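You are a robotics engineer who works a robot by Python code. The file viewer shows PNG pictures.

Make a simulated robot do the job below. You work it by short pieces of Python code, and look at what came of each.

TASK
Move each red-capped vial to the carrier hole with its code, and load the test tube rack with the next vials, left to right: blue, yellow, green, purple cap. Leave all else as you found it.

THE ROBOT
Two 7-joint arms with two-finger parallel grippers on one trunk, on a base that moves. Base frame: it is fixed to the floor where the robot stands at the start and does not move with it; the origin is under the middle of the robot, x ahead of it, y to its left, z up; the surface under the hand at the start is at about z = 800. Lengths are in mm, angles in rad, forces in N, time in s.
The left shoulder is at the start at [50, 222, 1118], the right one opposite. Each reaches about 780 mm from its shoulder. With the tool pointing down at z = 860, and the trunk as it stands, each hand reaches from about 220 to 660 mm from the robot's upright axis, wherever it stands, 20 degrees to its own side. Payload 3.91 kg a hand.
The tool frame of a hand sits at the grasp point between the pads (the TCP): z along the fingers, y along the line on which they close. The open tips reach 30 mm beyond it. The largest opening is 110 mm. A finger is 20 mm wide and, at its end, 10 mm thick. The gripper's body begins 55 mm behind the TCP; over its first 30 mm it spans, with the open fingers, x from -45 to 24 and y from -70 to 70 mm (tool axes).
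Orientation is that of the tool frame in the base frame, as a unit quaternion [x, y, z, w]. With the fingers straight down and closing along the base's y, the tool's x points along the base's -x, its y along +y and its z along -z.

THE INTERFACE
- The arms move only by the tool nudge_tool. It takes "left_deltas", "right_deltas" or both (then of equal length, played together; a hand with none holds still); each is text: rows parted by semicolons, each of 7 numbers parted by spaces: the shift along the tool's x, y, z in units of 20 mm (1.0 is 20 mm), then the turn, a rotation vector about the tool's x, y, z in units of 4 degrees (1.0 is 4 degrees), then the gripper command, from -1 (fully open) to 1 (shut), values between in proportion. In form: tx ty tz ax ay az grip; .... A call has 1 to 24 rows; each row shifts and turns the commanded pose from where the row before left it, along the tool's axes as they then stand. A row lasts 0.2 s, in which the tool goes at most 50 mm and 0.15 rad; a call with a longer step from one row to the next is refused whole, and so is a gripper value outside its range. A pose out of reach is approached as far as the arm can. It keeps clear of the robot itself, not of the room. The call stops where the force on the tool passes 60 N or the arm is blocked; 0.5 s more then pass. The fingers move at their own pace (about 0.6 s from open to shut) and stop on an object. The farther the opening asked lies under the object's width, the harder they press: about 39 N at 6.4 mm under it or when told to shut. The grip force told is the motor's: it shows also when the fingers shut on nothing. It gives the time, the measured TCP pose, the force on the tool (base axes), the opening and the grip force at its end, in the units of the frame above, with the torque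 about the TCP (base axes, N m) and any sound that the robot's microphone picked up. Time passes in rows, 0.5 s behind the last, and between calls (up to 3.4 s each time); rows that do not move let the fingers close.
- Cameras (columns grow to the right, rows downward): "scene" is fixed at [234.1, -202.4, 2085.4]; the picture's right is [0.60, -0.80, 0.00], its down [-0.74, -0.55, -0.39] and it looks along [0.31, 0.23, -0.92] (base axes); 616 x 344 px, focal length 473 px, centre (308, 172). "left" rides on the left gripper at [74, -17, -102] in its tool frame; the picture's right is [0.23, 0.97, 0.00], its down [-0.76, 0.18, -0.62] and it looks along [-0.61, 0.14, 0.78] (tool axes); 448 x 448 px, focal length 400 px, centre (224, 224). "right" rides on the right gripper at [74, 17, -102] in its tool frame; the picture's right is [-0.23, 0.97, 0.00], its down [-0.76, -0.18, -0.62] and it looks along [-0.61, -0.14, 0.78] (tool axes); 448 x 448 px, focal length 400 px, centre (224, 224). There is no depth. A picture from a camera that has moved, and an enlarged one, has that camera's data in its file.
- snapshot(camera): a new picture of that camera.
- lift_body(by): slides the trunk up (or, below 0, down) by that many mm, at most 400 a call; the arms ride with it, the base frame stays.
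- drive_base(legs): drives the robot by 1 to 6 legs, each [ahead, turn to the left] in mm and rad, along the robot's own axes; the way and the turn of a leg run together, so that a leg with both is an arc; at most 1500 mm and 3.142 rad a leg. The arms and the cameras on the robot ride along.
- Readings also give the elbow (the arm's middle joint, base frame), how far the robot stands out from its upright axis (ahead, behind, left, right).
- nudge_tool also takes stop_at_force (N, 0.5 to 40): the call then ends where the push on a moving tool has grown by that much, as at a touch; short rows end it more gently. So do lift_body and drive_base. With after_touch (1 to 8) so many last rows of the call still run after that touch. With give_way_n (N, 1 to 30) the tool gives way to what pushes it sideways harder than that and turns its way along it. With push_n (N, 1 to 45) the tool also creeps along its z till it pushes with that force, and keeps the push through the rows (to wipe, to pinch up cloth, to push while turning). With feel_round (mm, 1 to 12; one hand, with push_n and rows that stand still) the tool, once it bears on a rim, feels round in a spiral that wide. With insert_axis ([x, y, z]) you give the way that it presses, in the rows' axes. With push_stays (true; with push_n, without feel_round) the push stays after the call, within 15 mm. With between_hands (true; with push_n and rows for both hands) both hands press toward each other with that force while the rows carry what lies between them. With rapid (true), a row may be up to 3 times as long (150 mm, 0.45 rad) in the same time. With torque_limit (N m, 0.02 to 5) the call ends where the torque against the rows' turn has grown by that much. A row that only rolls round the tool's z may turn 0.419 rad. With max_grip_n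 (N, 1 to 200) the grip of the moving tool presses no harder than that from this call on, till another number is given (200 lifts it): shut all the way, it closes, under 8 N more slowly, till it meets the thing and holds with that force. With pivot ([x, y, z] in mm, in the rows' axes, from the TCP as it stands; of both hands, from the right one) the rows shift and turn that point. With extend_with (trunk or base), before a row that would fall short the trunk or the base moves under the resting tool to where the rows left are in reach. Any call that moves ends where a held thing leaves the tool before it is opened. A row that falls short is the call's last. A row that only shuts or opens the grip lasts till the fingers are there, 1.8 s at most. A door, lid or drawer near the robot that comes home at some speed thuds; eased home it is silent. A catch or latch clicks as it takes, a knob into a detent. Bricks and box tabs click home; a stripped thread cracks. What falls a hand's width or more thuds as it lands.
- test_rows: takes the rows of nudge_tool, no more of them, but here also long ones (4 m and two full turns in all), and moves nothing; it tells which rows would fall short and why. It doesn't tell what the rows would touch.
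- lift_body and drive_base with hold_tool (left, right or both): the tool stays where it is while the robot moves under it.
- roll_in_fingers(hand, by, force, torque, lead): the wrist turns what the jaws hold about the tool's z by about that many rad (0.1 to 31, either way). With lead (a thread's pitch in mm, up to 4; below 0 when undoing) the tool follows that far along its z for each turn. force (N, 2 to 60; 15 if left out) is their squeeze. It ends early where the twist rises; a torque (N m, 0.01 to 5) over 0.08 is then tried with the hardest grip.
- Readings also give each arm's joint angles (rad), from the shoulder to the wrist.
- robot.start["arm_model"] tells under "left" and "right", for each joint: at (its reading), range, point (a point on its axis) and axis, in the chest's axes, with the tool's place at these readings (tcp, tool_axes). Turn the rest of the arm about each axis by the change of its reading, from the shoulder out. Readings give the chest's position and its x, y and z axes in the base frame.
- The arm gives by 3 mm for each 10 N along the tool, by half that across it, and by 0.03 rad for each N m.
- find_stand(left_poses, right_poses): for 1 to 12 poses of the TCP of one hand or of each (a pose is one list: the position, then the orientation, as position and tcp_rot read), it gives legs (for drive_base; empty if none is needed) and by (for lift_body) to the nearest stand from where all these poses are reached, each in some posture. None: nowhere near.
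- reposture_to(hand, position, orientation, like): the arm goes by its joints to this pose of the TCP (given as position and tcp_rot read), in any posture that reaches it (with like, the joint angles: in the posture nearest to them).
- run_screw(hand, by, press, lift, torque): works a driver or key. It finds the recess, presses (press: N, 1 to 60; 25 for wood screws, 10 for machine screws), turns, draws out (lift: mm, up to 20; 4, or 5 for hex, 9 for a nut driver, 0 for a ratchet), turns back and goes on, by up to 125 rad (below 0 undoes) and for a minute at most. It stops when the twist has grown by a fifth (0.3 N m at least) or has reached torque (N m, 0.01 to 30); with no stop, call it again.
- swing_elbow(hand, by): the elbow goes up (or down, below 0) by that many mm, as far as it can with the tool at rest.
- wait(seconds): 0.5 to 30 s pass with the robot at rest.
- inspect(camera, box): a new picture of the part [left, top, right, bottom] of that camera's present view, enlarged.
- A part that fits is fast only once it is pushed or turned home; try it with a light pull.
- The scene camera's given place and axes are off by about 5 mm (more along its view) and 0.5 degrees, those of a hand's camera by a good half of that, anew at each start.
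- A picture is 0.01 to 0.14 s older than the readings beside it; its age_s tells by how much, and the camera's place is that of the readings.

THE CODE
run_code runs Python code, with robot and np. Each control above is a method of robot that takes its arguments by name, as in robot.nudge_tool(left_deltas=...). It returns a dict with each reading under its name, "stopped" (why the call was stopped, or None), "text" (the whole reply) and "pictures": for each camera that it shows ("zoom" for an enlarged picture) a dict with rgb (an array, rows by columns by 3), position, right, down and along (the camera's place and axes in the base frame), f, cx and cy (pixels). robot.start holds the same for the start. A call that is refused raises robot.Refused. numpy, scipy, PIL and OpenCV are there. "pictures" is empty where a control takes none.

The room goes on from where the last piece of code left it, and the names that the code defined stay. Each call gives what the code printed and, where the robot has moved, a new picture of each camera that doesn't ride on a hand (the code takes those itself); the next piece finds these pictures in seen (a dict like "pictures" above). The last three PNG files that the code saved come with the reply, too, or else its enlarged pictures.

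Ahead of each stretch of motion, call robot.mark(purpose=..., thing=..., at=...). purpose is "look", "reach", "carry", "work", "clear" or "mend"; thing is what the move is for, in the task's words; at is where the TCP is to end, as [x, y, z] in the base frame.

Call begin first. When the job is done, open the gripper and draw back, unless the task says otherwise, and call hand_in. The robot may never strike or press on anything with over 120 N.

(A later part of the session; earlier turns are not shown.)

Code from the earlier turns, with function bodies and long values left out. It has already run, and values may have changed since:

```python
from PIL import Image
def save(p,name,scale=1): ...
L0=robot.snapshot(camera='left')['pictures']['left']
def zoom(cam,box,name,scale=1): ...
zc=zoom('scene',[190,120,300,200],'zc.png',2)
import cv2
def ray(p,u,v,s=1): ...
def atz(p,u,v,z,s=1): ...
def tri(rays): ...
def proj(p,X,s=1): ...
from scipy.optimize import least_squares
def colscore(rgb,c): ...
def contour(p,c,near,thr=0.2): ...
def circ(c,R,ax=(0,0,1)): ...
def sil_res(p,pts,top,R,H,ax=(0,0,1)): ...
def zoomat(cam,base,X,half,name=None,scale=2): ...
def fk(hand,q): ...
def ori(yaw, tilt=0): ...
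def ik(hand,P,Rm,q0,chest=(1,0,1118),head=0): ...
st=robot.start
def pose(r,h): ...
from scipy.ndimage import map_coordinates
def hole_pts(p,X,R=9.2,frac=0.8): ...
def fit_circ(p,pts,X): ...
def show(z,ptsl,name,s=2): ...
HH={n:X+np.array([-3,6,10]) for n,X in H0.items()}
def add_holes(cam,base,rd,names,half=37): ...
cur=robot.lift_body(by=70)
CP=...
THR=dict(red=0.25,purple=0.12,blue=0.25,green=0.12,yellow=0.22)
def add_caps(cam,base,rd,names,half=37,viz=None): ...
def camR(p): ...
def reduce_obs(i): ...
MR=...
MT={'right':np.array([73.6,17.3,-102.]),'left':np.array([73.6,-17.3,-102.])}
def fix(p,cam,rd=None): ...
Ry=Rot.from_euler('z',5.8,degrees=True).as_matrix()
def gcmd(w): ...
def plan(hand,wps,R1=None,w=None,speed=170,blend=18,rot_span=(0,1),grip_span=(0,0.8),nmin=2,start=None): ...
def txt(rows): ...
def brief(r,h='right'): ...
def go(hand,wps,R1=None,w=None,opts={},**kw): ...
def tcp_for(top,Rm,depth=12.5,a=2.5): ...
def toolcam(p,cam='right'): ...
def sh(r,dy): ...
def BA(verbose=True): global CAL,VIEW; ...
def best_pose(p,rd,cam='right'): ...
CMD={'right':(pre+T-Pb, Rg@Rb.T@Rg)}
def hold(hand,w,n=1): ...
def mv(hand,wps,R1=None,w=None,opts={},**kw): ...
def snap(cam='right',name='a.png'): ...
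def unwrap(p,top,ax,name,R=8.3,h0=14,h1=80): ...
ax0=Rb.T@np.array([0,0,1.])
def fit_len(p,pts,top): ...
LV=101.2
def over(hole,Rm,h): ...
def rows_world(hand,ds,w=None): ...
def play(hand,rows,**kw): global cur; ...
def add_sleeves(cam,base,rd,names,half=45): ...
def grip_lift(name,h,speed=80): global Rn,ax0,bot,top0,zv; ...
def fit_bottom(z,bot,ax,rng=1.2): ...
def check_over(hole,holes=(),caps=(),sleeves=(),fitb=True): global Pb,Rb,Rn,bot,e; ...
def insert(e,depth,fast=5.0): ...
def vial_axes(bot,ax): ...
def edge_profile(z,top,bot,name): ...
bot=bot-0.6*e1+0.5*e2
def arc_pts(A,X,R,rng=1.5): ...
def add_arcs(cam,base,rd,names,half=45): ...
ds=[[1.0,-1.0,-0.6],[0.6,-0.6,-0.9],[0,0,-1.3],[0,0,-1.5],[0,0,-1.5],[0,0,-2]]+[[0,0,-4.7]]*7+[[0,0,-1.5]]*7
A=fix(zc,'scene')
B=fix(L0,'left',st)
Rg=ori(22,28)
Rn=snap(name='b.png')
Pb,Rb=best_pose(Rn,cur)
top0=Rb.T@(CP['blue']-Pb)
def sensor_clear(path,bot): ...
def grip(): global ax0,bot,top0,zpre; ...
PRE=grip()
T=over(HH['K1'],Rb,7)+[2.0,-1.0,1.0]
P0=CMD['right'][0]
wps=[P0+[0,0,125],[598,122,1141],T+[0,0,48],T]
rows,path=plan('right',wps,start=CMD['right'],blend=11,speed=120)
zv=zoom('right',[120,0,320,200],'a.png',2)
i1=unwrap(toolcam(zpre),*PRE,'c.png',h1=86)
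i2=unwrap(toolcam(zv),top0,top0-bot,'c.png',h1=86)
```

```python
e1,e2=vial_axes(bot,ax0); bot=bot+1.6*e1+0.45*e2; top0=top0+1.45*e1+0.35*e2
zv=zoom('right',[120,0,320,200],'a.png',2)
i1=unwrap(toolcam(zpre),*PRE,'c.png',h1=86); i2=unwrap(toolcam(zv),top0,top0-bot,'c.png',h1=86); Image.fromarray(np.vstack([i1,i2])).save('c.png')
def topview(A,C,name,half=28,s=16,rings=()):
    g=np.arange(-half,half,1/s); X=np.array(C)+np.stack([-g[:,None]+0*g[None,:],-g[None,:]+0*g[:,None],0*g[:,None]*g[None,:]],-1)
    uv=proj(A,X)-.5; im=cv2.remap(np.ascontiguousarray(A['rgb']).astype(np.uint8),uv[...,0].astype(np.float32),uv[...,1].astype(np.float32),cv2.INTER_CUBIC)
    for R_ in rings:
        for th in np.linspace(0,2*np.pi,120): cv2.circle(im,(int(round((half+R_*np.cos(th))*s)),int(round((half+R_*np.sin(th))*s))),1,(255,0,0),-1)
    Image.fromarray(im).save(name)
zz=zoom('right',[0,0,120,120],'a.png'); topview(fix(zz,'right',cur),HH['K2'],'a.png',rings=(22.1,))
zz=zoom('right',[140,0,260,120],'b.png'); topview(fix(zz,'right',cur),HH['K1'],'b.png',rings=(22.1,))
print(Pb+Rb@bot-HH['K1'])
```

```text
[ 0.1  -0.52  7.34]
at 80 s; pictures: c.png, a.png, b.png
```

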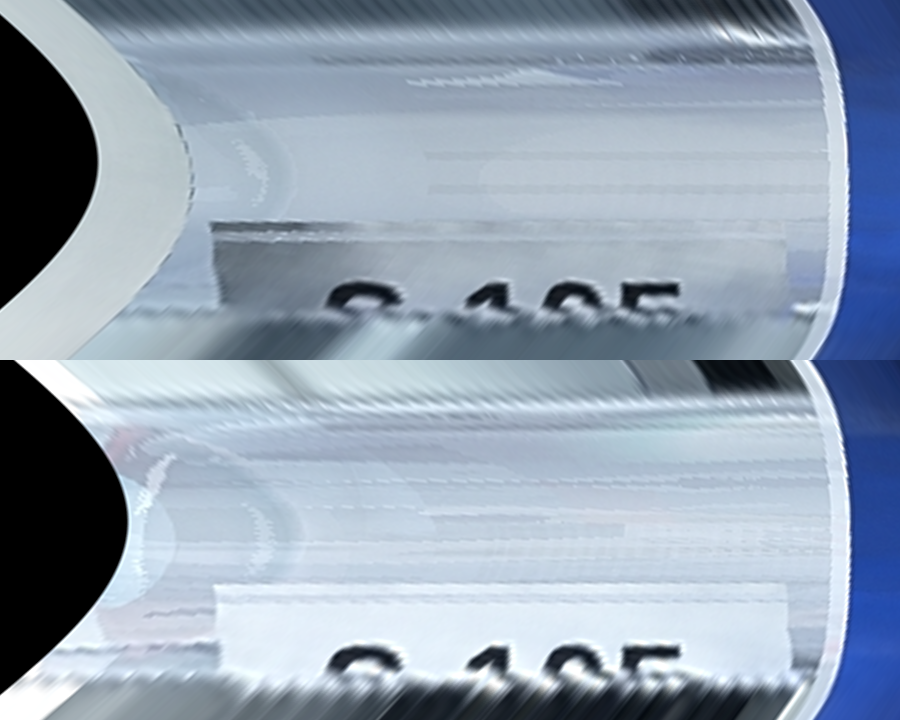

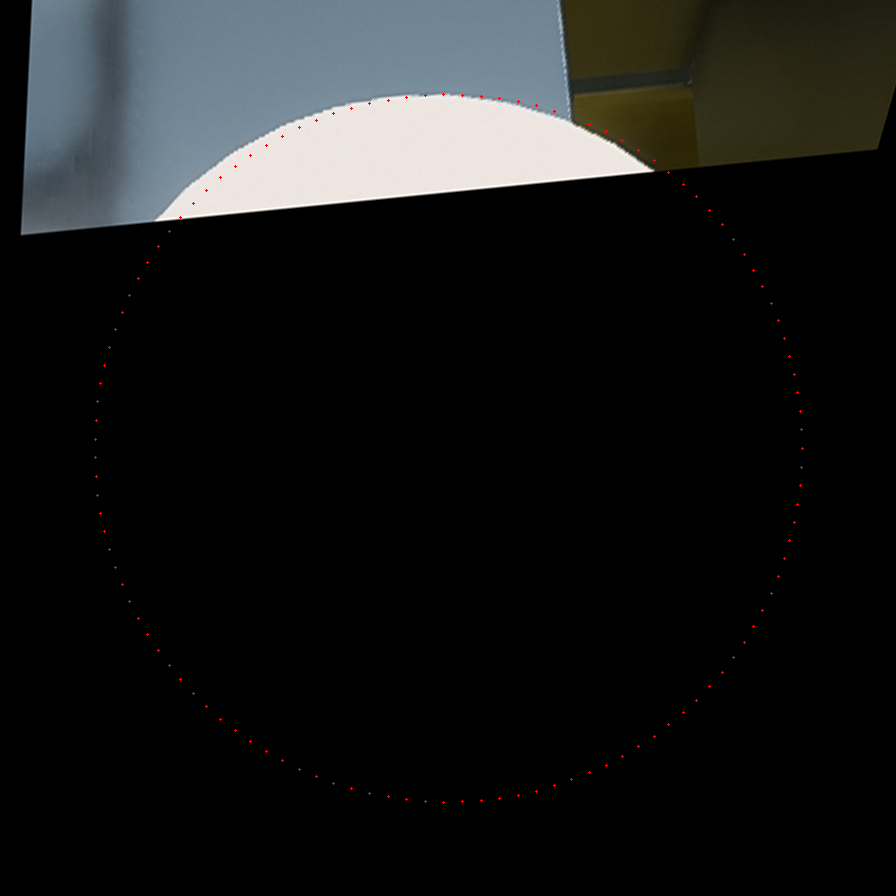

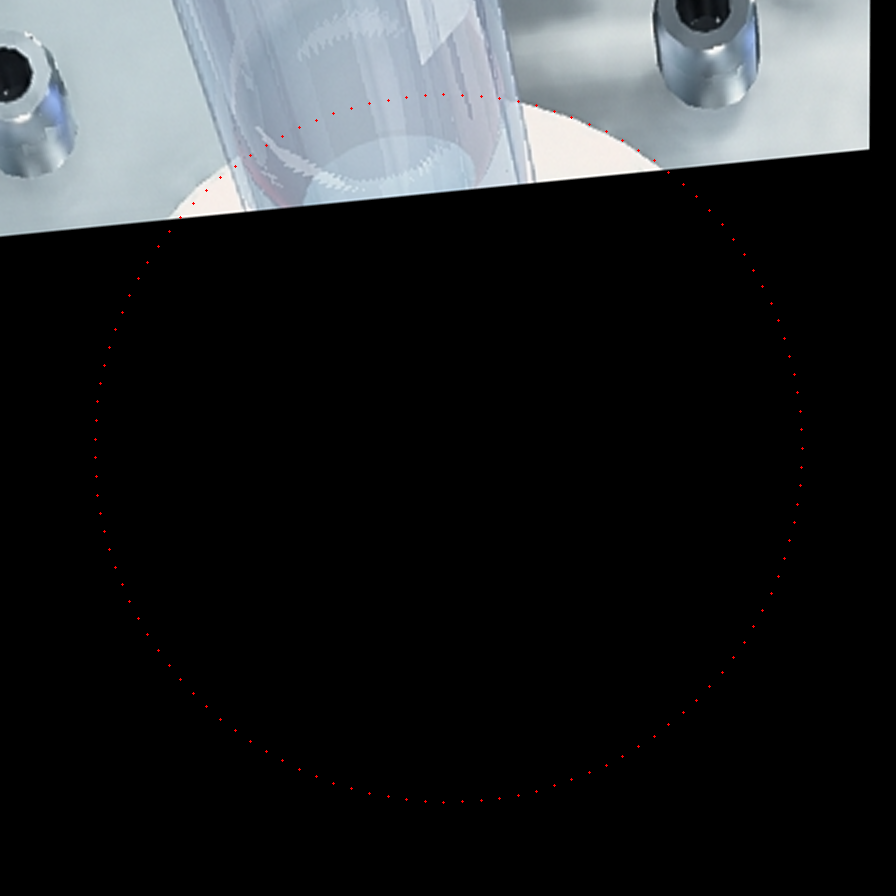

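```python
def insertK(e,drift=(0,0),depth=83.5):
    h=e[2]; s1=(h+2.5)/5
    ds=[[-e[0]*.6,-e[1]*.6,-s1],[-e[0]*.4,-e[1]*.4,-s1]]+[[0,0,-s1]]*3
    mid=depth-2.5-4; ds+=[[drift[0]/12,drift[1]/12,-mid/12]]*12+[[0,0,-1.4]]*7
    return play('right',rows_world('right',ds),stop_at_force=4)
insertK(np.array([0.2,-1.1,7.3]),(0.7,0))
Rn=snap(); Pb,Rb=best_pose(Rn,cur); print('best-cmd',Pb-CMD['right'][0],'top-r1',Pb+Rb@top0-CP['r1'])
```

```text
t 85.7 P [688.3, 144.0, 1002.1] q [-0.186, 0.952, 0.048, 0.237] F [0.8, -0.8, 0.5] gap 18.7 gf 23.2 j [1.604, -0.136, -1.735, 0.789, -1.744, 1.089, -2.419] el [440.1, -122.8, 1195.2] chest [80.4, 2.7, 1187.9] STOP stopped in row 22 (right hand): the force on the tool changed by as much as was asked; the commanded pose now lies on the row's line, as far along as the tool got
  > right joints allow a turn about the tool's z of: [5.585, -0.524]
  > stopped in row 22 (right hand): the force on the tool changed by as much as was asked; the commanded pose now lies on the row's line, as far along as the tool got
  meas-cmd [-2.08  0.99  0.  ] [0.17 0.07 0.16]
best-cmd [-2.03  0.87  0.21] top-r1 [-1.05 -0.23  0.54]
at 86 s; pictures: scene, a.png
```

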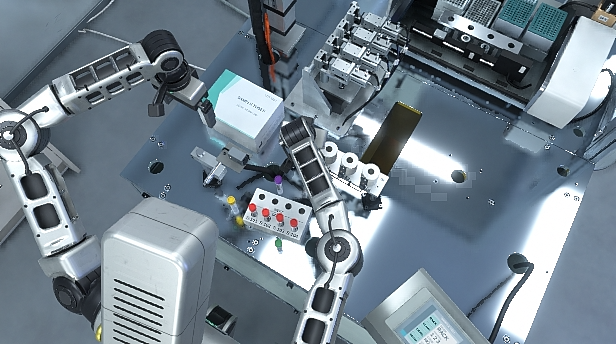

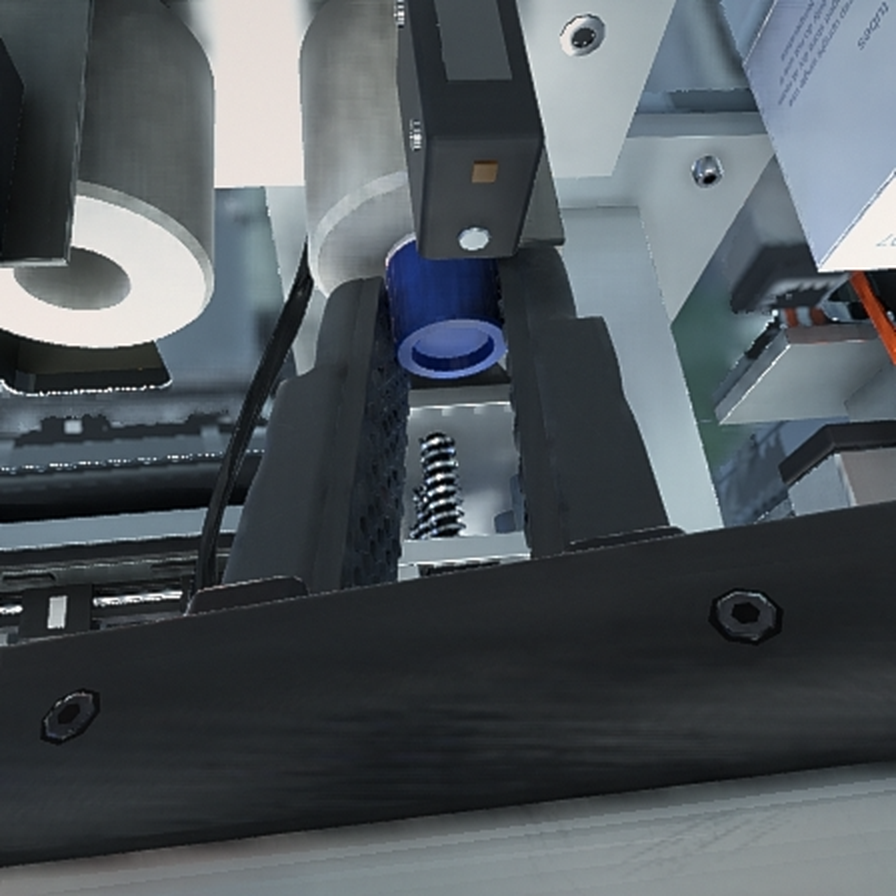

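```python
def boxes(w):
    return [([-10,-w/2-11,0],[10,-w/2,30]),([-10,w/2,0],[10,w/2+11,30]),([-14,-w/2-22,-55],[14,w/2+22,0]),([-45,-70,-85],[24,70,-55]),([-50,-70,-230],[45,70,-85]),([52,-12,-140],[108,48,-80])]
def boxpts(lo,hi,st=6): 
    g=np.meshgrid(*[np.linspace(a_,b_,max(2,int((b_-a_)/st)+1)) for a_,b_ in zip(lo,hi)]); return np.stack([x.ravel() for x in g],1)
o=np.array([507,226,0.])
OB={'plate':o+boxpts([0,0,968],[65,78,976])@Ry.T,'scanner':o+boxpts([15,-3,976],[50,52,1008])@Ry.T,'rod':o+boxpts([-64,54,960],[30,69,978])@Ry.T,'clamp':o+boxpts([-34,41,940],[0,160,976])@Ry.T,
    'reds':np.vstack([HH['S%d'%k]+boxpts([-11,-11,50],[11,11,62]) for k in range(1,5)]),
    'sensors':np.vstack([HH['K%d'%k]+boxpts([-58,-8,10],[-36,12,27],4)@Ry.T for k in range(1,5)])}
PL,RL=pose(cur,'left'); OB['lefthand']=np.vstack([PL+(boxpts(lo,hi,10)*[1,-1,1])@RL.T for lo,hi in boxes(110)])
def clearance(path,w=32):
    out={}
    for n,pts in OB.items():
        m=1e9
        for P,Rm in path:
            q=(pts-P)@Rm
            for lo,hi in boxes(w): m=min(m,np.linalg.norm(np.maximum(np.maximum(np.array(lo)-q,q-np.array(hi)),0),axis=1).min())
        out[n]=round(float(m))
    return out
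for n,tl,yaws in (('yellow',19,(22,40,50,60)),('purple',15,(-20,22,50,60,70,80)),('green',15,(22,))):
    for yaw in yaws:
        Rx=ori(yaw,tl); Tx=tcp_for(CP[n],Rx)
        qs=[ik('right',Tx+[0,0,h],Rx,np.array([1.6,0,-1.75,1.5,-1.9,1.3,-2.0]),chest=(80.4,2.8,1188),head=0.101) for h in (0,120)]
        print(n,yaw,clearance([(Tx+[0,0,h],Rx) for h in range(0,130,10)]),qs[0][0],qs[1][0][[1,6]],round(qs[0][1],1))
```

```text
yellow 22 {'plate': 34, 'scanner': 47, 'rod': 1, 'clamp': 14, 'reds': 13, 'sensors': 144, 'lefthand': 13} [ 1.47 -0.29 -1.79  1.34 -1.96  1.31 -1.7 ] [-0.26 -1.75] 0.0
yellow 40 {'plate': 26, 'scanner': 36, 'rod': 6, 'clamp': 22, 'reds': 9, 'sensors': 131, 'lefthand': 35} [ 1.47 -0.22 -1.79  1.4  -1.94  1.21 -2.01] [-0.2  -2.07] 0.0
yellow 50 {'plate': 20, 'scanner': 28, 'rod': 12, 'clamp': 24, 'reds': 10, 'sensors': 127, 'lefthand': 47} [ 1.47 -0.19 -1.78  1.42 -1.91  1.16 -2.21] [-0.16 -2.26] 0.0
yellow 60 {'plate': 13, 'scanner': 18, 'rod': 18, 'clamp': 26, 'reds': 13, 'sensors': 127, 'lefthand': 59} [ 1.47 -0.16 -1.77  1.42 -1.87  1.12 -2.42] [-0.14 -2.46] 0.0
purple -20 {'plate': 0, 'scanner': 0, 'rod': 25, 'clamp': 12, 'reds': 53, 'sensors': 38, 'lefthand': 1} [ 1.45 -0.28 -1.73  0.87 -1.85  1.41 -1.49] [-0.25 -1.52] 0.0
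purple 22 {'plate': 3, 'scanner': 0, 'rod': 60, 'clamp': 56, 'reds': 63, 'sensors': 25, 'lefthand': 45} [ 1.46 -0.12 -1.73  1.09 -1.82  1.24 -2.14] [-0.1  -2.17] 0.0
purple 50 {'plate': 8, 'scanner': 3, 'rod': 59, 'clamp': 56, 'reds': 54, 'sensors': 0, 'lefthand': 55} [ 1.44 -0.05 -1.7   1.11 -1.75  1.17 -2.7 ] [-0.04 -2.71] 0.0
purple 60 {'plate': 13, 'scanner': 9, 'rod': 66, 'clamp': 57, 'reds': 49, 'sensors': 0, 'lefthand': 63} [ 1.43 -0.04 -1.67  1.1  -1.71  1.17 -2.92] [-0.03 -2.91] 0.0
purple 70 {'plate': 21, 'scanner': 18, 'rod': 74, 'clamp': 62, 'reds': 46, 'sensors': 0, 'lefthand': 72} [ 1.54 -0.02 -1.85  1.2  -1.57  1.03 -2.98] [ 0.02 -2.98] 21.4
purple 80 {'plate': 31, 'scanner': 30, 'rod': 84, 'clamp': 71, 'reds': 45, 'sensors': 0, 'lefthand': 83} [ 1.62 -0.   -1.95  1.33 -1.57  0.93 -2.98] [ 0.06 -2.98] 52.6
green 22 {'plate': 126, 'scanner': 134, 'rod': 149, 'clamp': 144, 'reds': 35, 'sensors': 168, 'lefthand': 166} [ 1.51  0.27 -1.82  2.01 -2.01  1.34 -1.6 ] [ 0.3  -1.66] 0.0
at 86 s; pictures: none, as the robot has not moved
```

```python
for tl in (15,22,28,34):
    for yaw in (25,35,45,55,62):
        Rx=ori(yaw,tl); Tx=tcp_for(CP['purple'],Rx,12,3); c=clearance([(Tx+[0,0,h],Rx) for h in range(0,100,12)])
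        print(tl,yaw,{k:v for k,v in c.items() if v<40})
Rg=ori(52,19); T=tcp_for(CP['yellow'],Rg,depth=12.5,a=3)+[1.8,-1.5,1.0]; P0=CMD['right'][0]
wps=[P0+[0,0,62],[600,150,1064],[490,180,1045],T+[0,0,85],T+[0,0,30]]
rows,path=plan('right',wps,Rg,33,start=CMD['right'],blend=14,speed=125,rot_span=(0.2,0.75))
print(clearance(path[1:]),len(rows))
```

```text
15 25 {'plate': 4, 'scanner': 0, 'sensors': 23}
15 35 {'plate': 5, 'scanner': 0, 'sensors': 13}
15 45 {'plate': 7, 'scanner': 0, 'sensors': 2}
15 55 {'plate': 10, 'scanner': 6, 'sensors': 0}
15 62 {'plate': 15, 'scanner': 10, 'sensors': 0}
22 25 {'plate': 7, 'scanner': 0, 'sensors': 30}
22 35 {'plate': 10, 'scanner': 3, 'sensors': 25}
22 45 {'plate': 13, 'scanner': 7, 'sensors': 14}
22 55 {'plate': 19, 'scanner': 14, 'sensors': 3}
22 62 {'plate': 24, 'scanner': 20, 'sensors': 0}
28 25 {'plate': 10, 'scanner': 3, 'sensors': 38}
28 35 {'plate': 14, 'scanner': 7, 'reds': 36, 'sensors': 30}
28 45 {'plate': 19, 'scanner': 14, 'reds': 32, 'sensors': 24}
28 55 {'plate': 26, 'scanner': 22, 'reds': 30, 'sensors': 13}
28 62 {'plate': 33, 'scanner': 30, 'reds': 30, 'sensors': 4}
34 25 {'plate': 12, 'scanner': 6, 'reds': 32}
34 35 {'plate': 18, 'scanner': 12, 'reds': 26, 'sensors': 36}
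34 45 {'plate': 25, 'scanner': 20, 'reds': 20, 'sensors': 29}
34 55 {'plate': 34, 'scanner': 31, 'reds': 15, 'sensors': 23}
34 62 {'reds': 15, 'sensors': 14}
{'plate': 25, 'scanner': 26, 'rod': 24, 'clamp': 29, 'reds': 27, 'sensors': 23, 'lefthand': 44} 21
at 86 s; pictures: none, as the robot has not moved
```

```python
robot.mark(purpose='clear',thing='blue-capped vial',at=P0.tolist())
play('right',hold('right',30))
robot.mark(purpose='reach',thing='yellow-capped vial',at=T.tolist())
wps[-1]=T
mv('right',wps,Rg,34,blend=14,speed=120,rot_span=(0.2,0.72),grip_span=(0.15,0.2))
Rn=snap(name='b.png'); add_caps('right',Rn,cur,['yellow']); BA(False)
Pb,Rb=best_pose(Rn,cur); top0=Rb.T@(CP['yellow']-Pb); print('best-cmd',Pb-CMD['right'][0],'cap in tool',top0)
```

```text
t 86.2 P [688.0, 145.4, 1000.3] q [-0.186, 0.952, 0.048, 0.237] F [0.5, -0.2, 0.1] gap 30.1 gf 0.0 j [1.604, -0.138, -1.735, 0.789, -1.744, 1.089, -2.417] el [440.1, -122.8, 1195.2] chest [80.4, 2.8, 1188.0] STOP None
  > right joints allow a turn about the tool's z of: [5.585, -0.524]
  meas-cmd [-2.38  2.39 -1.8 ] [0.17 0.07 0.16]
t 91.1 P [448.6, 218.4, 919.4] q [-0.432, 0.886, 0.073, 0.15] F [-0.1, -0.6, 0.4] gap 34.1 gf 0.1 j [1.546, -0.194, -1.845, 1.429, -1.833, 1.084, -2.22] el [434.3, -106.9, 1176.6] chest [80.4, 2.8, 1188.0] STOP None
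  > right joints allow a turn about the tool's z of: [5.76, -0.698]
  meas-cmd [-1.84  1.11  1.64] [ 0.16 -0.14 -0.02]
right yellow [450.3  223.64  10.06  17.05] 0.079 True
cost 37.9 384
best-cmd [-1.98  1.52  1.85] cap in tool [-0.22 -0.14 20.95]
at 91 s; pictures: scene, b.png
```

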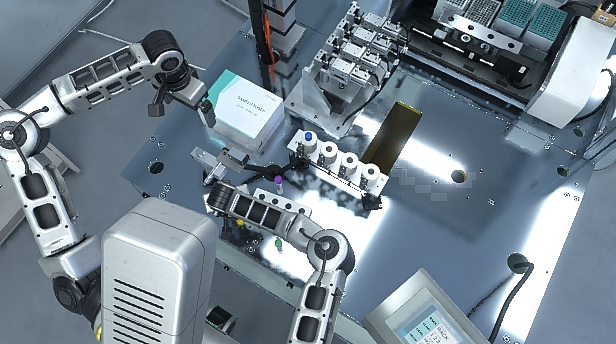

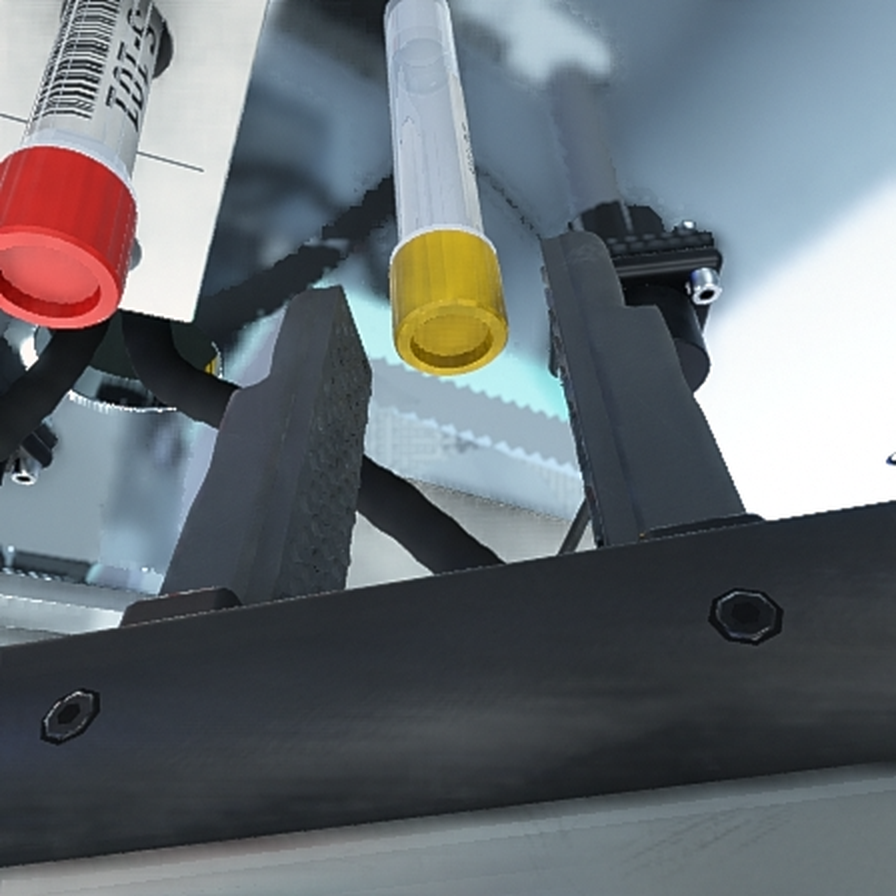

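```python
play('right',rows_world('right',[[0,0,-2]],27))
Rn=snap(name=None); add_caps('right',Rn,cur,['yellow']); BA(False)
Pb,Rb=best_pose(Rn,cur); top0=Rb.T@(CP['yellow']-Pb); print('best-cmd',Pb-CMD['right'][0],'cap in tool',top0)
assert abs(top0[1])<1.3
def grip():
    global top0,ax0,bot,zpre
    zpre=zoom('right',[120,0,320,200],'a.png',2)
    play('right',hold('right',0),max_grip_n=25)
    assert 16<cur['right_finger_gap']<22
    ax0=Rb.T@np.array([0,0,1.]); pre=(top0.copy(),ax0.copy())
    top0[1]=-0.2; ax0[1]=0; ax0/=np.linalg.norm(ax0); bot=top0-LV*ax0
    return pre
def vial_clear(path,names):
    out={}
    for n in names:
        pts=OB[n] if n in OB else CP[n]+boxpts([-10,-10,-20],[10,10,0]); m=1e9
        B=[P+Rm@bot for P,Rm in path]
        for a_,b_ in zip(B[:-1],B[1:]):
            for s in np.linspace(0,1,5):
                d=pts-(a_+(b_-a_)*s); m=min(m,np.hypot(np.maximum(np.hypot(d[:,0],d[:,1])-8.3,0),np.maximum(np.maximum(-d[:,2],d[:,2]-LV),0)).min())
        out[n]=round(float(m))
    return out
PRE=grip()
Rk=ori(22,19); T=over(HH['K2'],Rk,7)+[0.8,-1.0,0.5]; P0=CMD['right'][0]
wps=[P0+[0,0,150],[580,128,1135],T+[0,0,46],T]
rows,path=plan('right',wps,Rk,start=CMD['right'],blend=12,speed=120,rot_span=(0.3,0.85)); c1=clearance(path,20); c2=vial_clear(path,['reds','sensors','purple','plate','scanner']); print(c1,c2)
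assert min(c1.values())>=11 and min(c2.values())>=14
robot.mark(purpose='carry',thing='yellow-capped vial',at=over(HH['K2'],Rk,-83).tolist())
play('right',rows)
check_over('K2')
zz=zoom('right',[140,0,270,130],'c.png'); topview(fix(zz,'right',cur),HH['K2'],'c.png',rings=(22.1,9.22))
```

```text
t 91.8 P [448.2, 219.6, 917.3] q [-0.432, 0.886, 0.073, 0.15] F [-0.6, -0.3, 0.5] gap 28.0 gf 0.1 j [1.541, -0.195, -1.848, 1.426, -1.836, 1.08, -2.22] el [432.9, -106.0, 1172.5] chest [80.3, 2.8, 1188.0] STOP None
  > right joints allow a turn about the tool's z of: [5.76, -0.698]
  meas-cmd [-2.24  2.31  1.54] [ 0.16 -0.14 -0.02]
right yellow [450.8  223.11  10.02  17.29] 0.18 True
cost 38.8 394
best-cmd [-2.13  1.66  1.33] cap in tool [-1.07 -0.28 18.6 ]
t 92.6 P [448.1, 219.7, 917.4] q [-0.432, 0.886, 0.073, 0.15] F [-0.4, 0.8, -0.4] gap 19.0 gf 23.9 j [1.541, -0.195, -1.848, 1.426, -1.836, 1.08, -2.22] el [432.9, -106.0, 1172.5] chest [80.4, 2.8, 1188.0] STOP None
  > right joints allow a turn about the tool's z of: [5.76, -0.698]
  meas-cmd [-2.34  2.41  1.64] [ 0.16 -0.14 -0.02]
{'plate': 23, 'scanner': 25, 'rod': 18, 'clamp': 28, 'reds': 18, 'sensors': 72, 'lefthand': 32} {'reds': 38, 'sensors': 25, 'purple': 90, 'plate': 24, 'scanner': 32}
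t 97.9 P [695.1, 83.8, 1093.0] q [-0.191, 0.968, 0.031, 0.162] F [0.3, -0.4, 0.0] gap 19.0 gf 23.9 j [1.754, -0.056, -1.616, 0.712, -1.566, 1.379, -2.651] el [441.0, -146.9, 1236.8] chest [80.4, 2.7, 1188.0] STOP None
  > right joints allow a turn about the tool's z of: [5.585, -0.349]
  meas-cmd [-3.28  2.29 -0.8 ] [-0.11 -0.02  0.31]
cost 38.8 394
bottom fit [ 4.56 -0.4   0.15]
best-cmd [-3.55  2.31 -0.45] bottom-hole [-2.09  1.05  7.05]
at 98 s; pictures: scene, b.png, a.png, c.png
```

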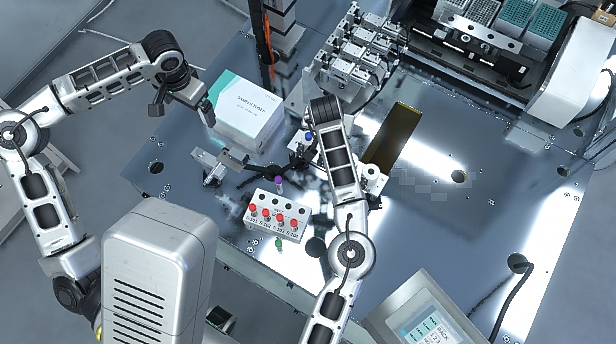

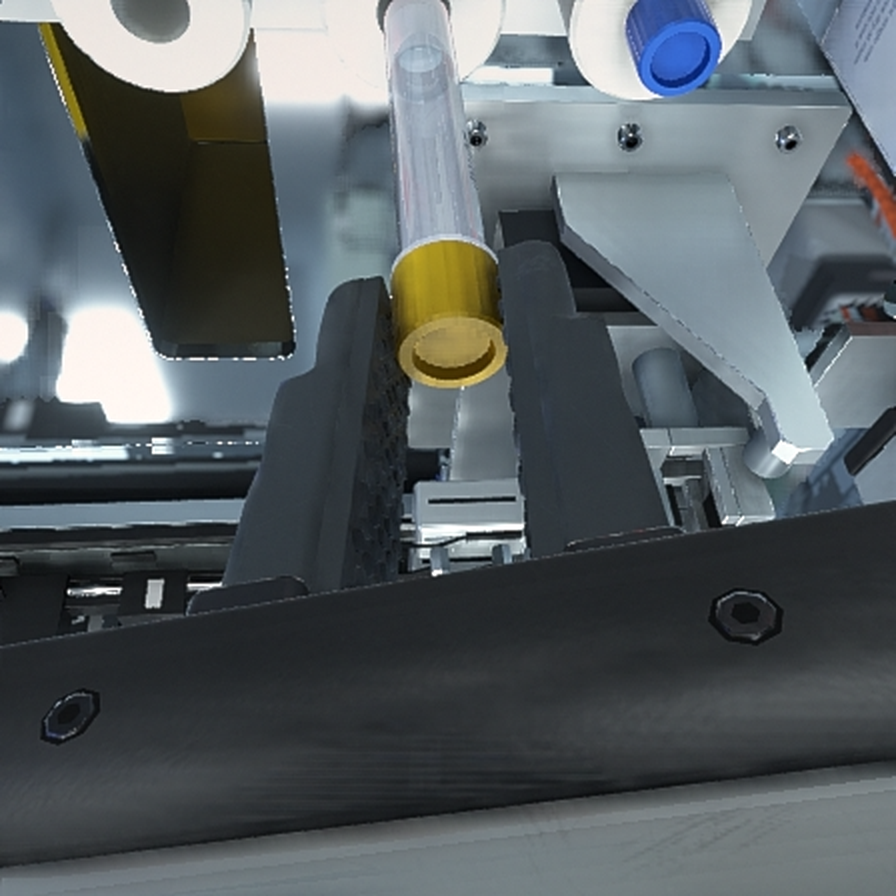

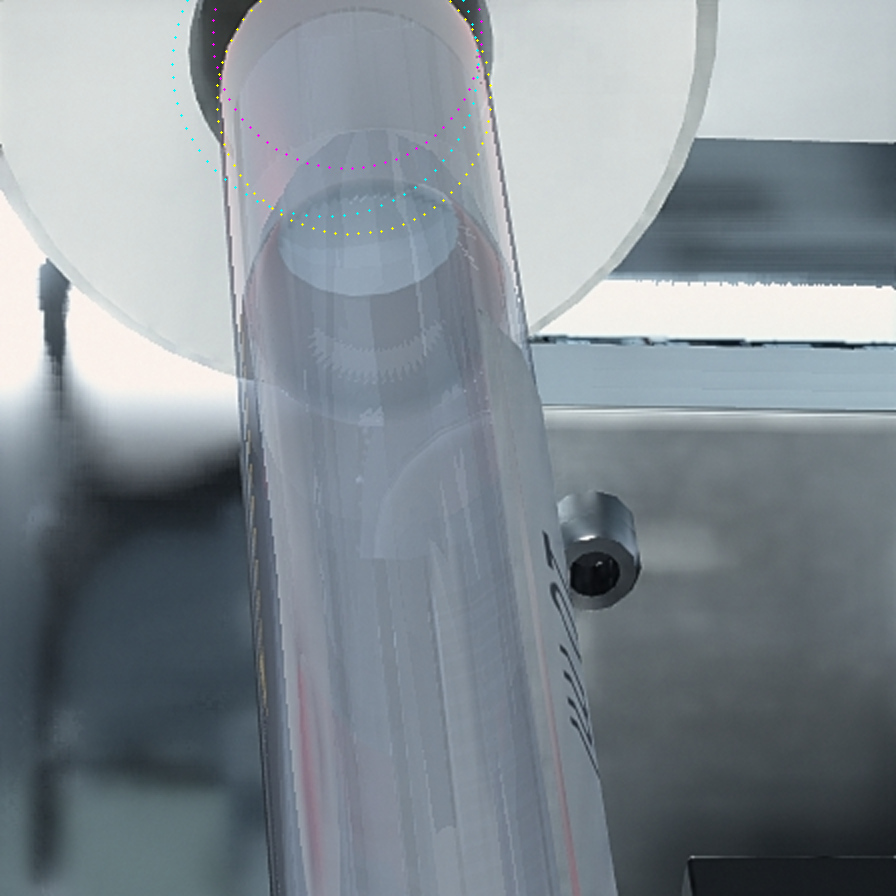

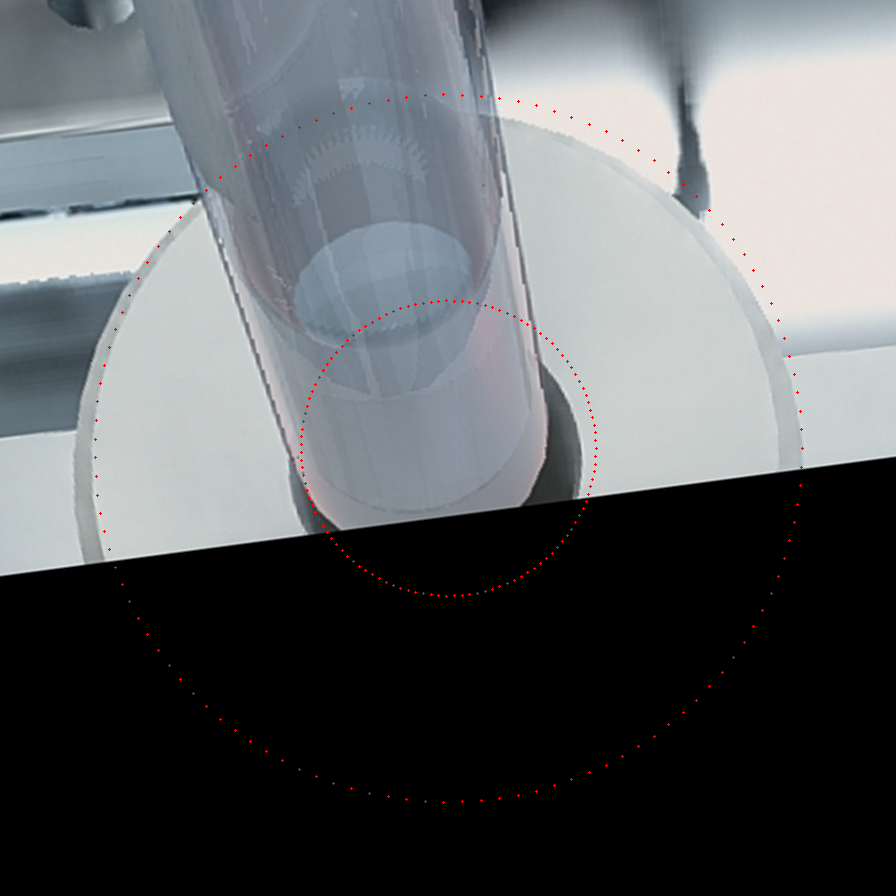

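```python
Rn2=snap(name=None); print(Rn['position'],Rn2['position'],np.array(cur['right_position'])+camR(Rn2)@MR['right'].T@MT['right'])
def rim_edges(A,X,R,rng=2.2,sign=1,minc=10):
    # brightness step along the radius; sign=+1: brighter outward
    rgb=cv2.GaussianBlur(A['rgb'].astype(np.float32),(0,0),0.8); g=rgb.mean(-1)
    rs=np.linspace(R-rng,R+rng,89); out=[]
    for th in np.linspace(0,2*np.pi,144,endpoint=False):
        uv=proj(A,np.array(X)+np.outer(rs,[np.cos(th),np.sin(th),0]))
        if uv.min()<1 or uv.max()>447: continue
        v=map_coordinates(g,[uv[:,1]-.5,uv[:,0]-.5],order=1)
        if sign>0: v=v[::-1]; uv=uv[::-1]
        w=v[:6].mean()
        if w<170 or v[:6].std()>3: continue
        k=np.where(v<w-minc)[0]
        if len(k)==0 or k[0]<6 or k[0]>80: continue
        d=-np.gradient(v); j=k[0]-3+np.argmax(d[k[0]-3:k[0]+7]); out.append(uv[j])
    return np.array(out).reshape(-1,2)
def fit_rims(names,rd,RT=21.55):
    base=fix(snap(name=None),'right',rd); data=[]
    for n in names:
        z=zoomat('right',base,HH[n],62); A=fix(z,'right',rd)
        for R_,sg in ((RT,-1),(9.15,1)):
            pts=rim_edges(A,HH[n],R_,sign=sg)
            if len(pts)>5: data.append((A,n,R_,pts))
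    def res(x,split=False):
        out=[]
        for A,n,R_,pts in data:
            d=np.array(A['along'])+np.outer((pts[:,0]-A['cx'])/A['f'],A['right'])+np.outer((pts[:,1]-A['cy'])/A['f'],A['down']); o=A['position']+x[:3]
            X=o+d*((HH[n][2]-o[2])/d[:,2])[:,None]; out.append((np.linalg.norm(X[:,:2]-HH[n][:2],axis=1)-(x[3] if R_>15 else x[4]))/0.1)
        return out if split else np.r_[np.concatenate(out),x[:3]/1.0,(x[3]-RT)/0.1,(x[4]-9.15)/0.05]
    f=least_squares(res,[0,0,0,RT,9.15],loss='soft_l1'); f=least_squares(res,f.x,loss='cauchy',f_scale=1.5)
    for (A,n,R_,pts),r in zip(data,res(f.x,True)): print(n,R_,len(pts),'inl',(abs(r)<2).sum(),'med',round(float(np.median(r))*.1,2))
    print('camera shift, radii',f.x); return f.x[:3],data
dv,data=fit_rims(['K1','K2','K3'],cur)
Pb,Rb=best_pose(Rn2,cur); e=Pb+dv+Rb@bot-HH['K2']; print('bottom-hole',e,'best-cmd',Pb+dv-CMD['right'][0])
for n,nm in zip(['K1','K2','K3'],'abc'):
    dd=[d for d in data if d[1]==n]; show(dd[0][0],[d[3] for d in dd],nm+'.png')
```

```text
[ 592.8   60.7 1166. ] [ 592.8   60.7 1166. ] [ 593.34   60.66 1165.32]
K1 21.55 56 inl 25 med 0.25
K1 9.15 42 inl 0 med 1.87
K2 21.55 39 inl 36 med -0.08
K2 9.15 48 inl 35 med 0.03
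K3 21.55 76 inl 45 med 0.01
K3 9.15 81 inl 81 med -0.01
camera shift, radii [ 0.96 -0.78 -0.41 21.45  9.11]
bottom-hole [-1.13  0.27  6.64] best-cmd [-2.58  1.53 -0.86]
at 98 s; pictures: a.png, b.png, c.png
```

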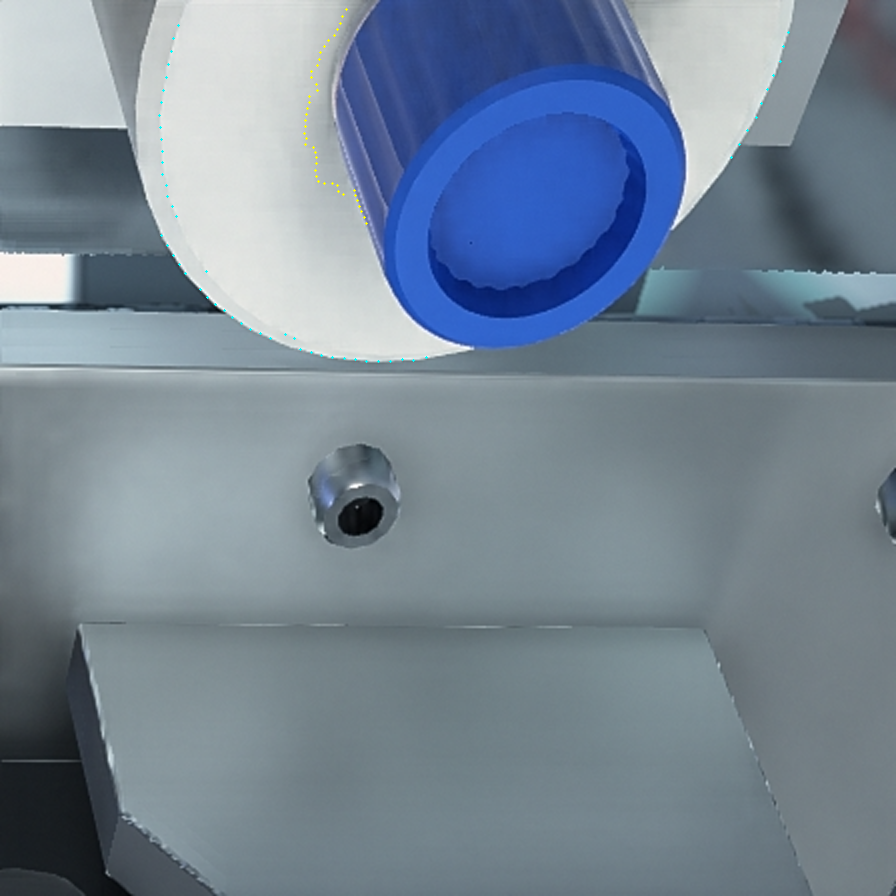

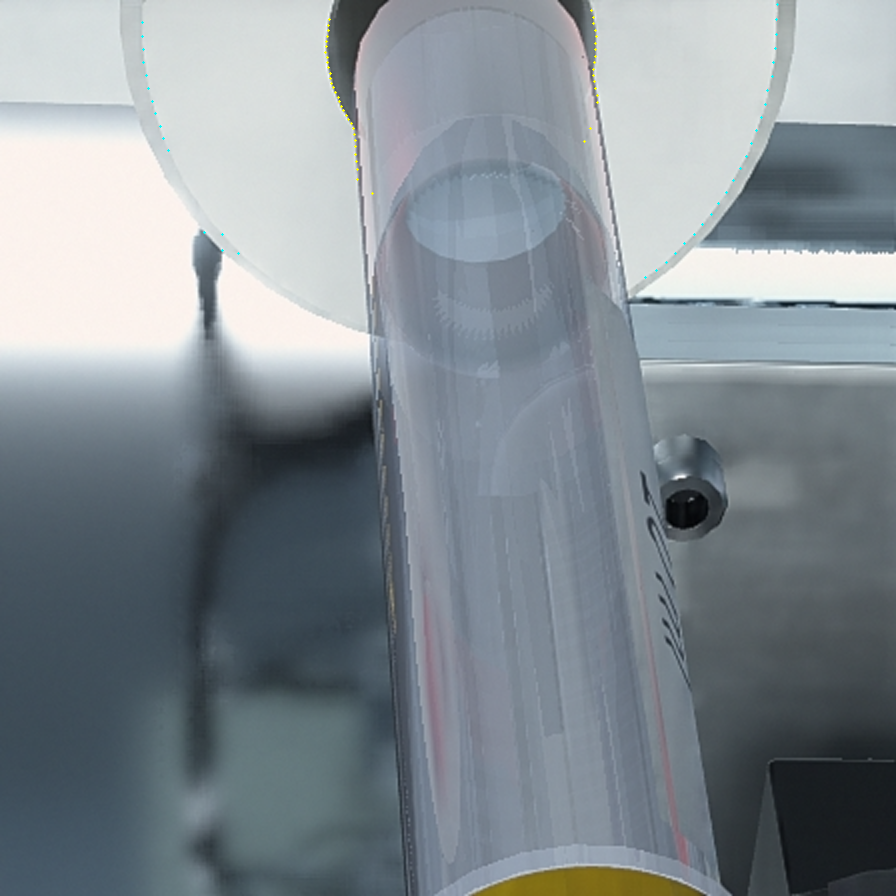

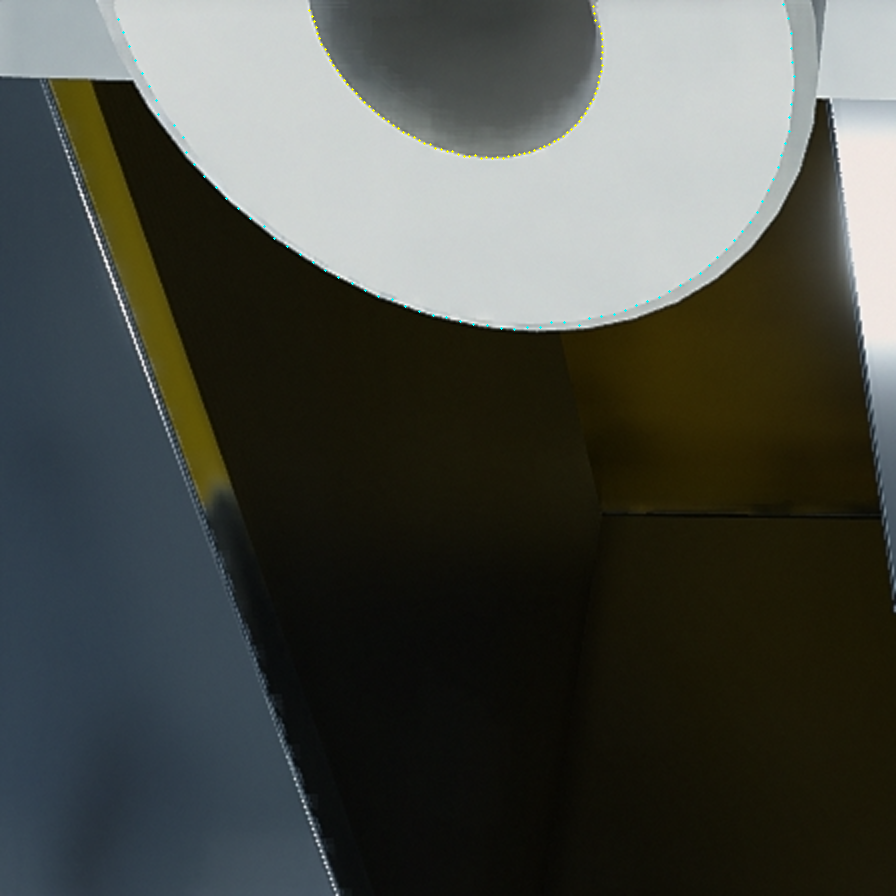

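```python
insertK(np.array([-0.9,0.15,6.6]),(-0.7,0.6))
Rn=snap(); Pb,Rb=best_pose(Rn,cur); print('best-cmd',Pb-CMD['right'][0],'top-r2',Pb+Rb@top0-CP['r2'])
```

```text
t 103.8 P [696.9, 83.7, 1003.1] q [-0.191, 0.968, 0.03, 0.162] F [1.3, -2.6, 0.2] gap 19.0 gf 24.2 j [1.606, -0.035, -1.682, 0.771, -1.639, 1.232, -2.594] el [445.7, -151.9, 1196.9] chest [80.4, 2.5, 1188.0] STOP stopped in row 23 (right hand): the force on the tool changed by as much as was asked; the commanded pose now lies on the row's line, as far along as the tool got
  > right joints allow a turn about the tool's z of: [5.585, -0.349]
  > stopped in row 23 (right hand): the force on the tool changed by as much as was asked; the commanded pose now lies on the row's line, as far along as the tool got
  meas-cmd [-1.68  1.74  0.  ] [-0.22 -0.04  0.29]
best-cmd [-1.26  1.    0.09] top-r2 [-0.08  0.41  0.29]
at 104 s; pictures: scene, a.png
```

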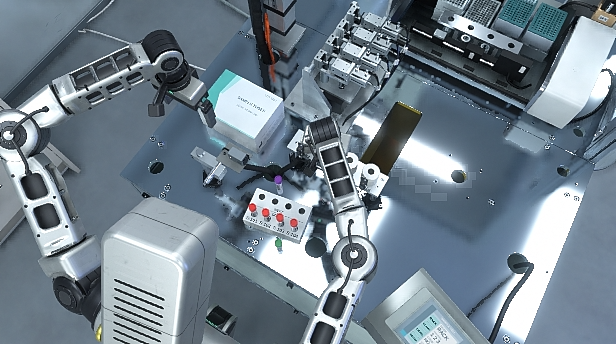

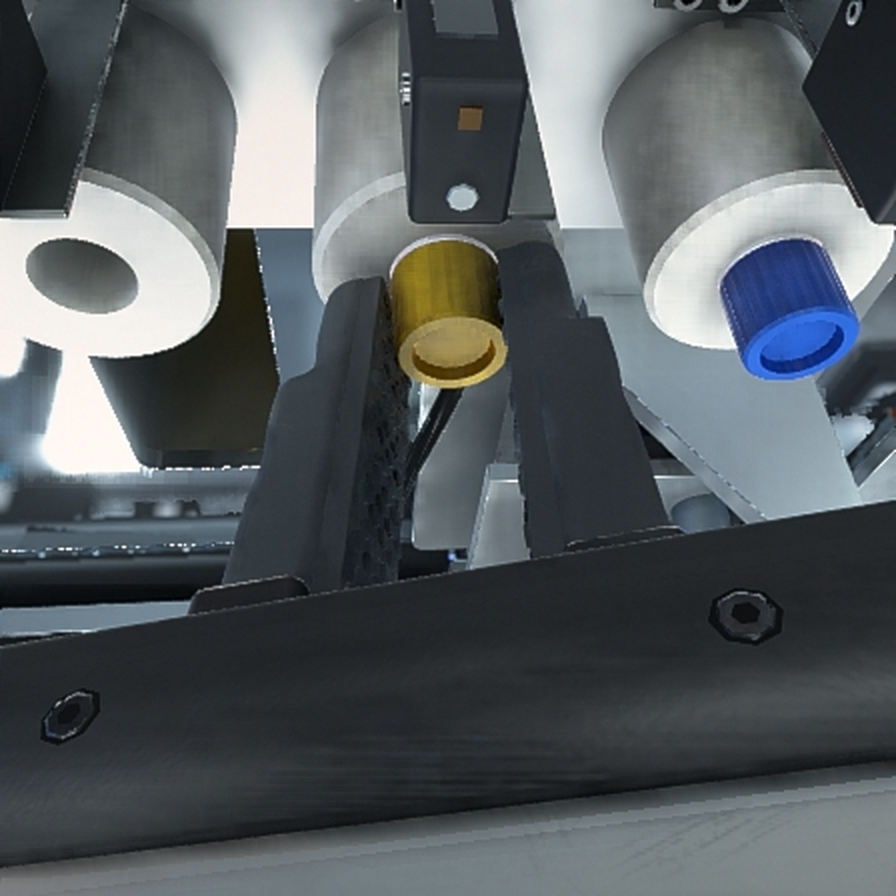

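```python
P0=CMD['right'][0]
robot.mark(purpose='clear',thing='yellow-capped vial',at=P0.tolist())
play('right',hold('right',30))
Rg=ori(22,15); T=tcp_for(CP['green'],Rg,depth=13,a=2.5)+[1.3,-1.2,0]
wps=[P0+[0,0,62],[610,72,1062],T+[0,0,80],T]
rows,path=plan('right',wps,Rg,34,start=CMD['right'],blend=14,speed=125,rot_span=(0.2,0.75),grip_span=(0.15,0.2)); print(clearance(path[1:]))
robot.mark(purpose='reach',thing='green-capped vial',at=T.tolist())
play('right',rows)
Rn=snap(name='b.png'); THR['green']=0.15; add_caps('right',Rn,cur,['green']); BA(False)
Pb,Rb=best_pose(Rn,cur); top0=Rb.T@(CP['green']-Pb); print('best-cmd',Pb-CMD['right'][0],'cap in tool',top0)
```

```text
t 104.4 P [696.5, 85.4, 1003.1] q [-0.191, 0.968, 0.03, 0.162] F [-0.6, -0.6, 0.1] gap 29.7 gf 0.1 j [1.606, -0.037, -1.684, 0.773, -1.639, 1.232, -2.592] el [445.9, -153.6, 1194.8] chest [80.4, 2.7, 1188.0] STOP None
  > right joints allow a turn about the tool's z of: [5.585, -0.349]
  meas-cmd [-2.08  3.44  0.  ] [-0.22 -0.04  0.29]
{'plate': 126, 'scanner': 123, 'rod': 150, 'clamp': 145, 'reds': 35, 'sensors': 23, 'lefthand': 133}
t 109.2 P [432.4, 48.3, 918.3] q [-0.19, 0.973, 0.026, 0.128] F [-0.3, 0.1, -0.5] gap 34.3 gf 0.0 j [1.581, 0.255, -1.883, 2.014, -1.972, 1.274, -1.571] el [452.8, -239.5, 1185.4] chest [80.4, 2.7, 1187.9] STOP None
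  > right joints allow a turn about the tool's z of: [5.236, -1.571]
  meas-cmd [-0.87  1.27  1.79] [0.11 0.03 0.11]
right green [435.74  50.68  10.1   17.38] 0.123 True
cost 40.8 404
best-cmd [-1.34  1.97  1.68] cap in tool [-0.31 -0.92 18.93]
at 109 s; pictures: scene, b.png
```

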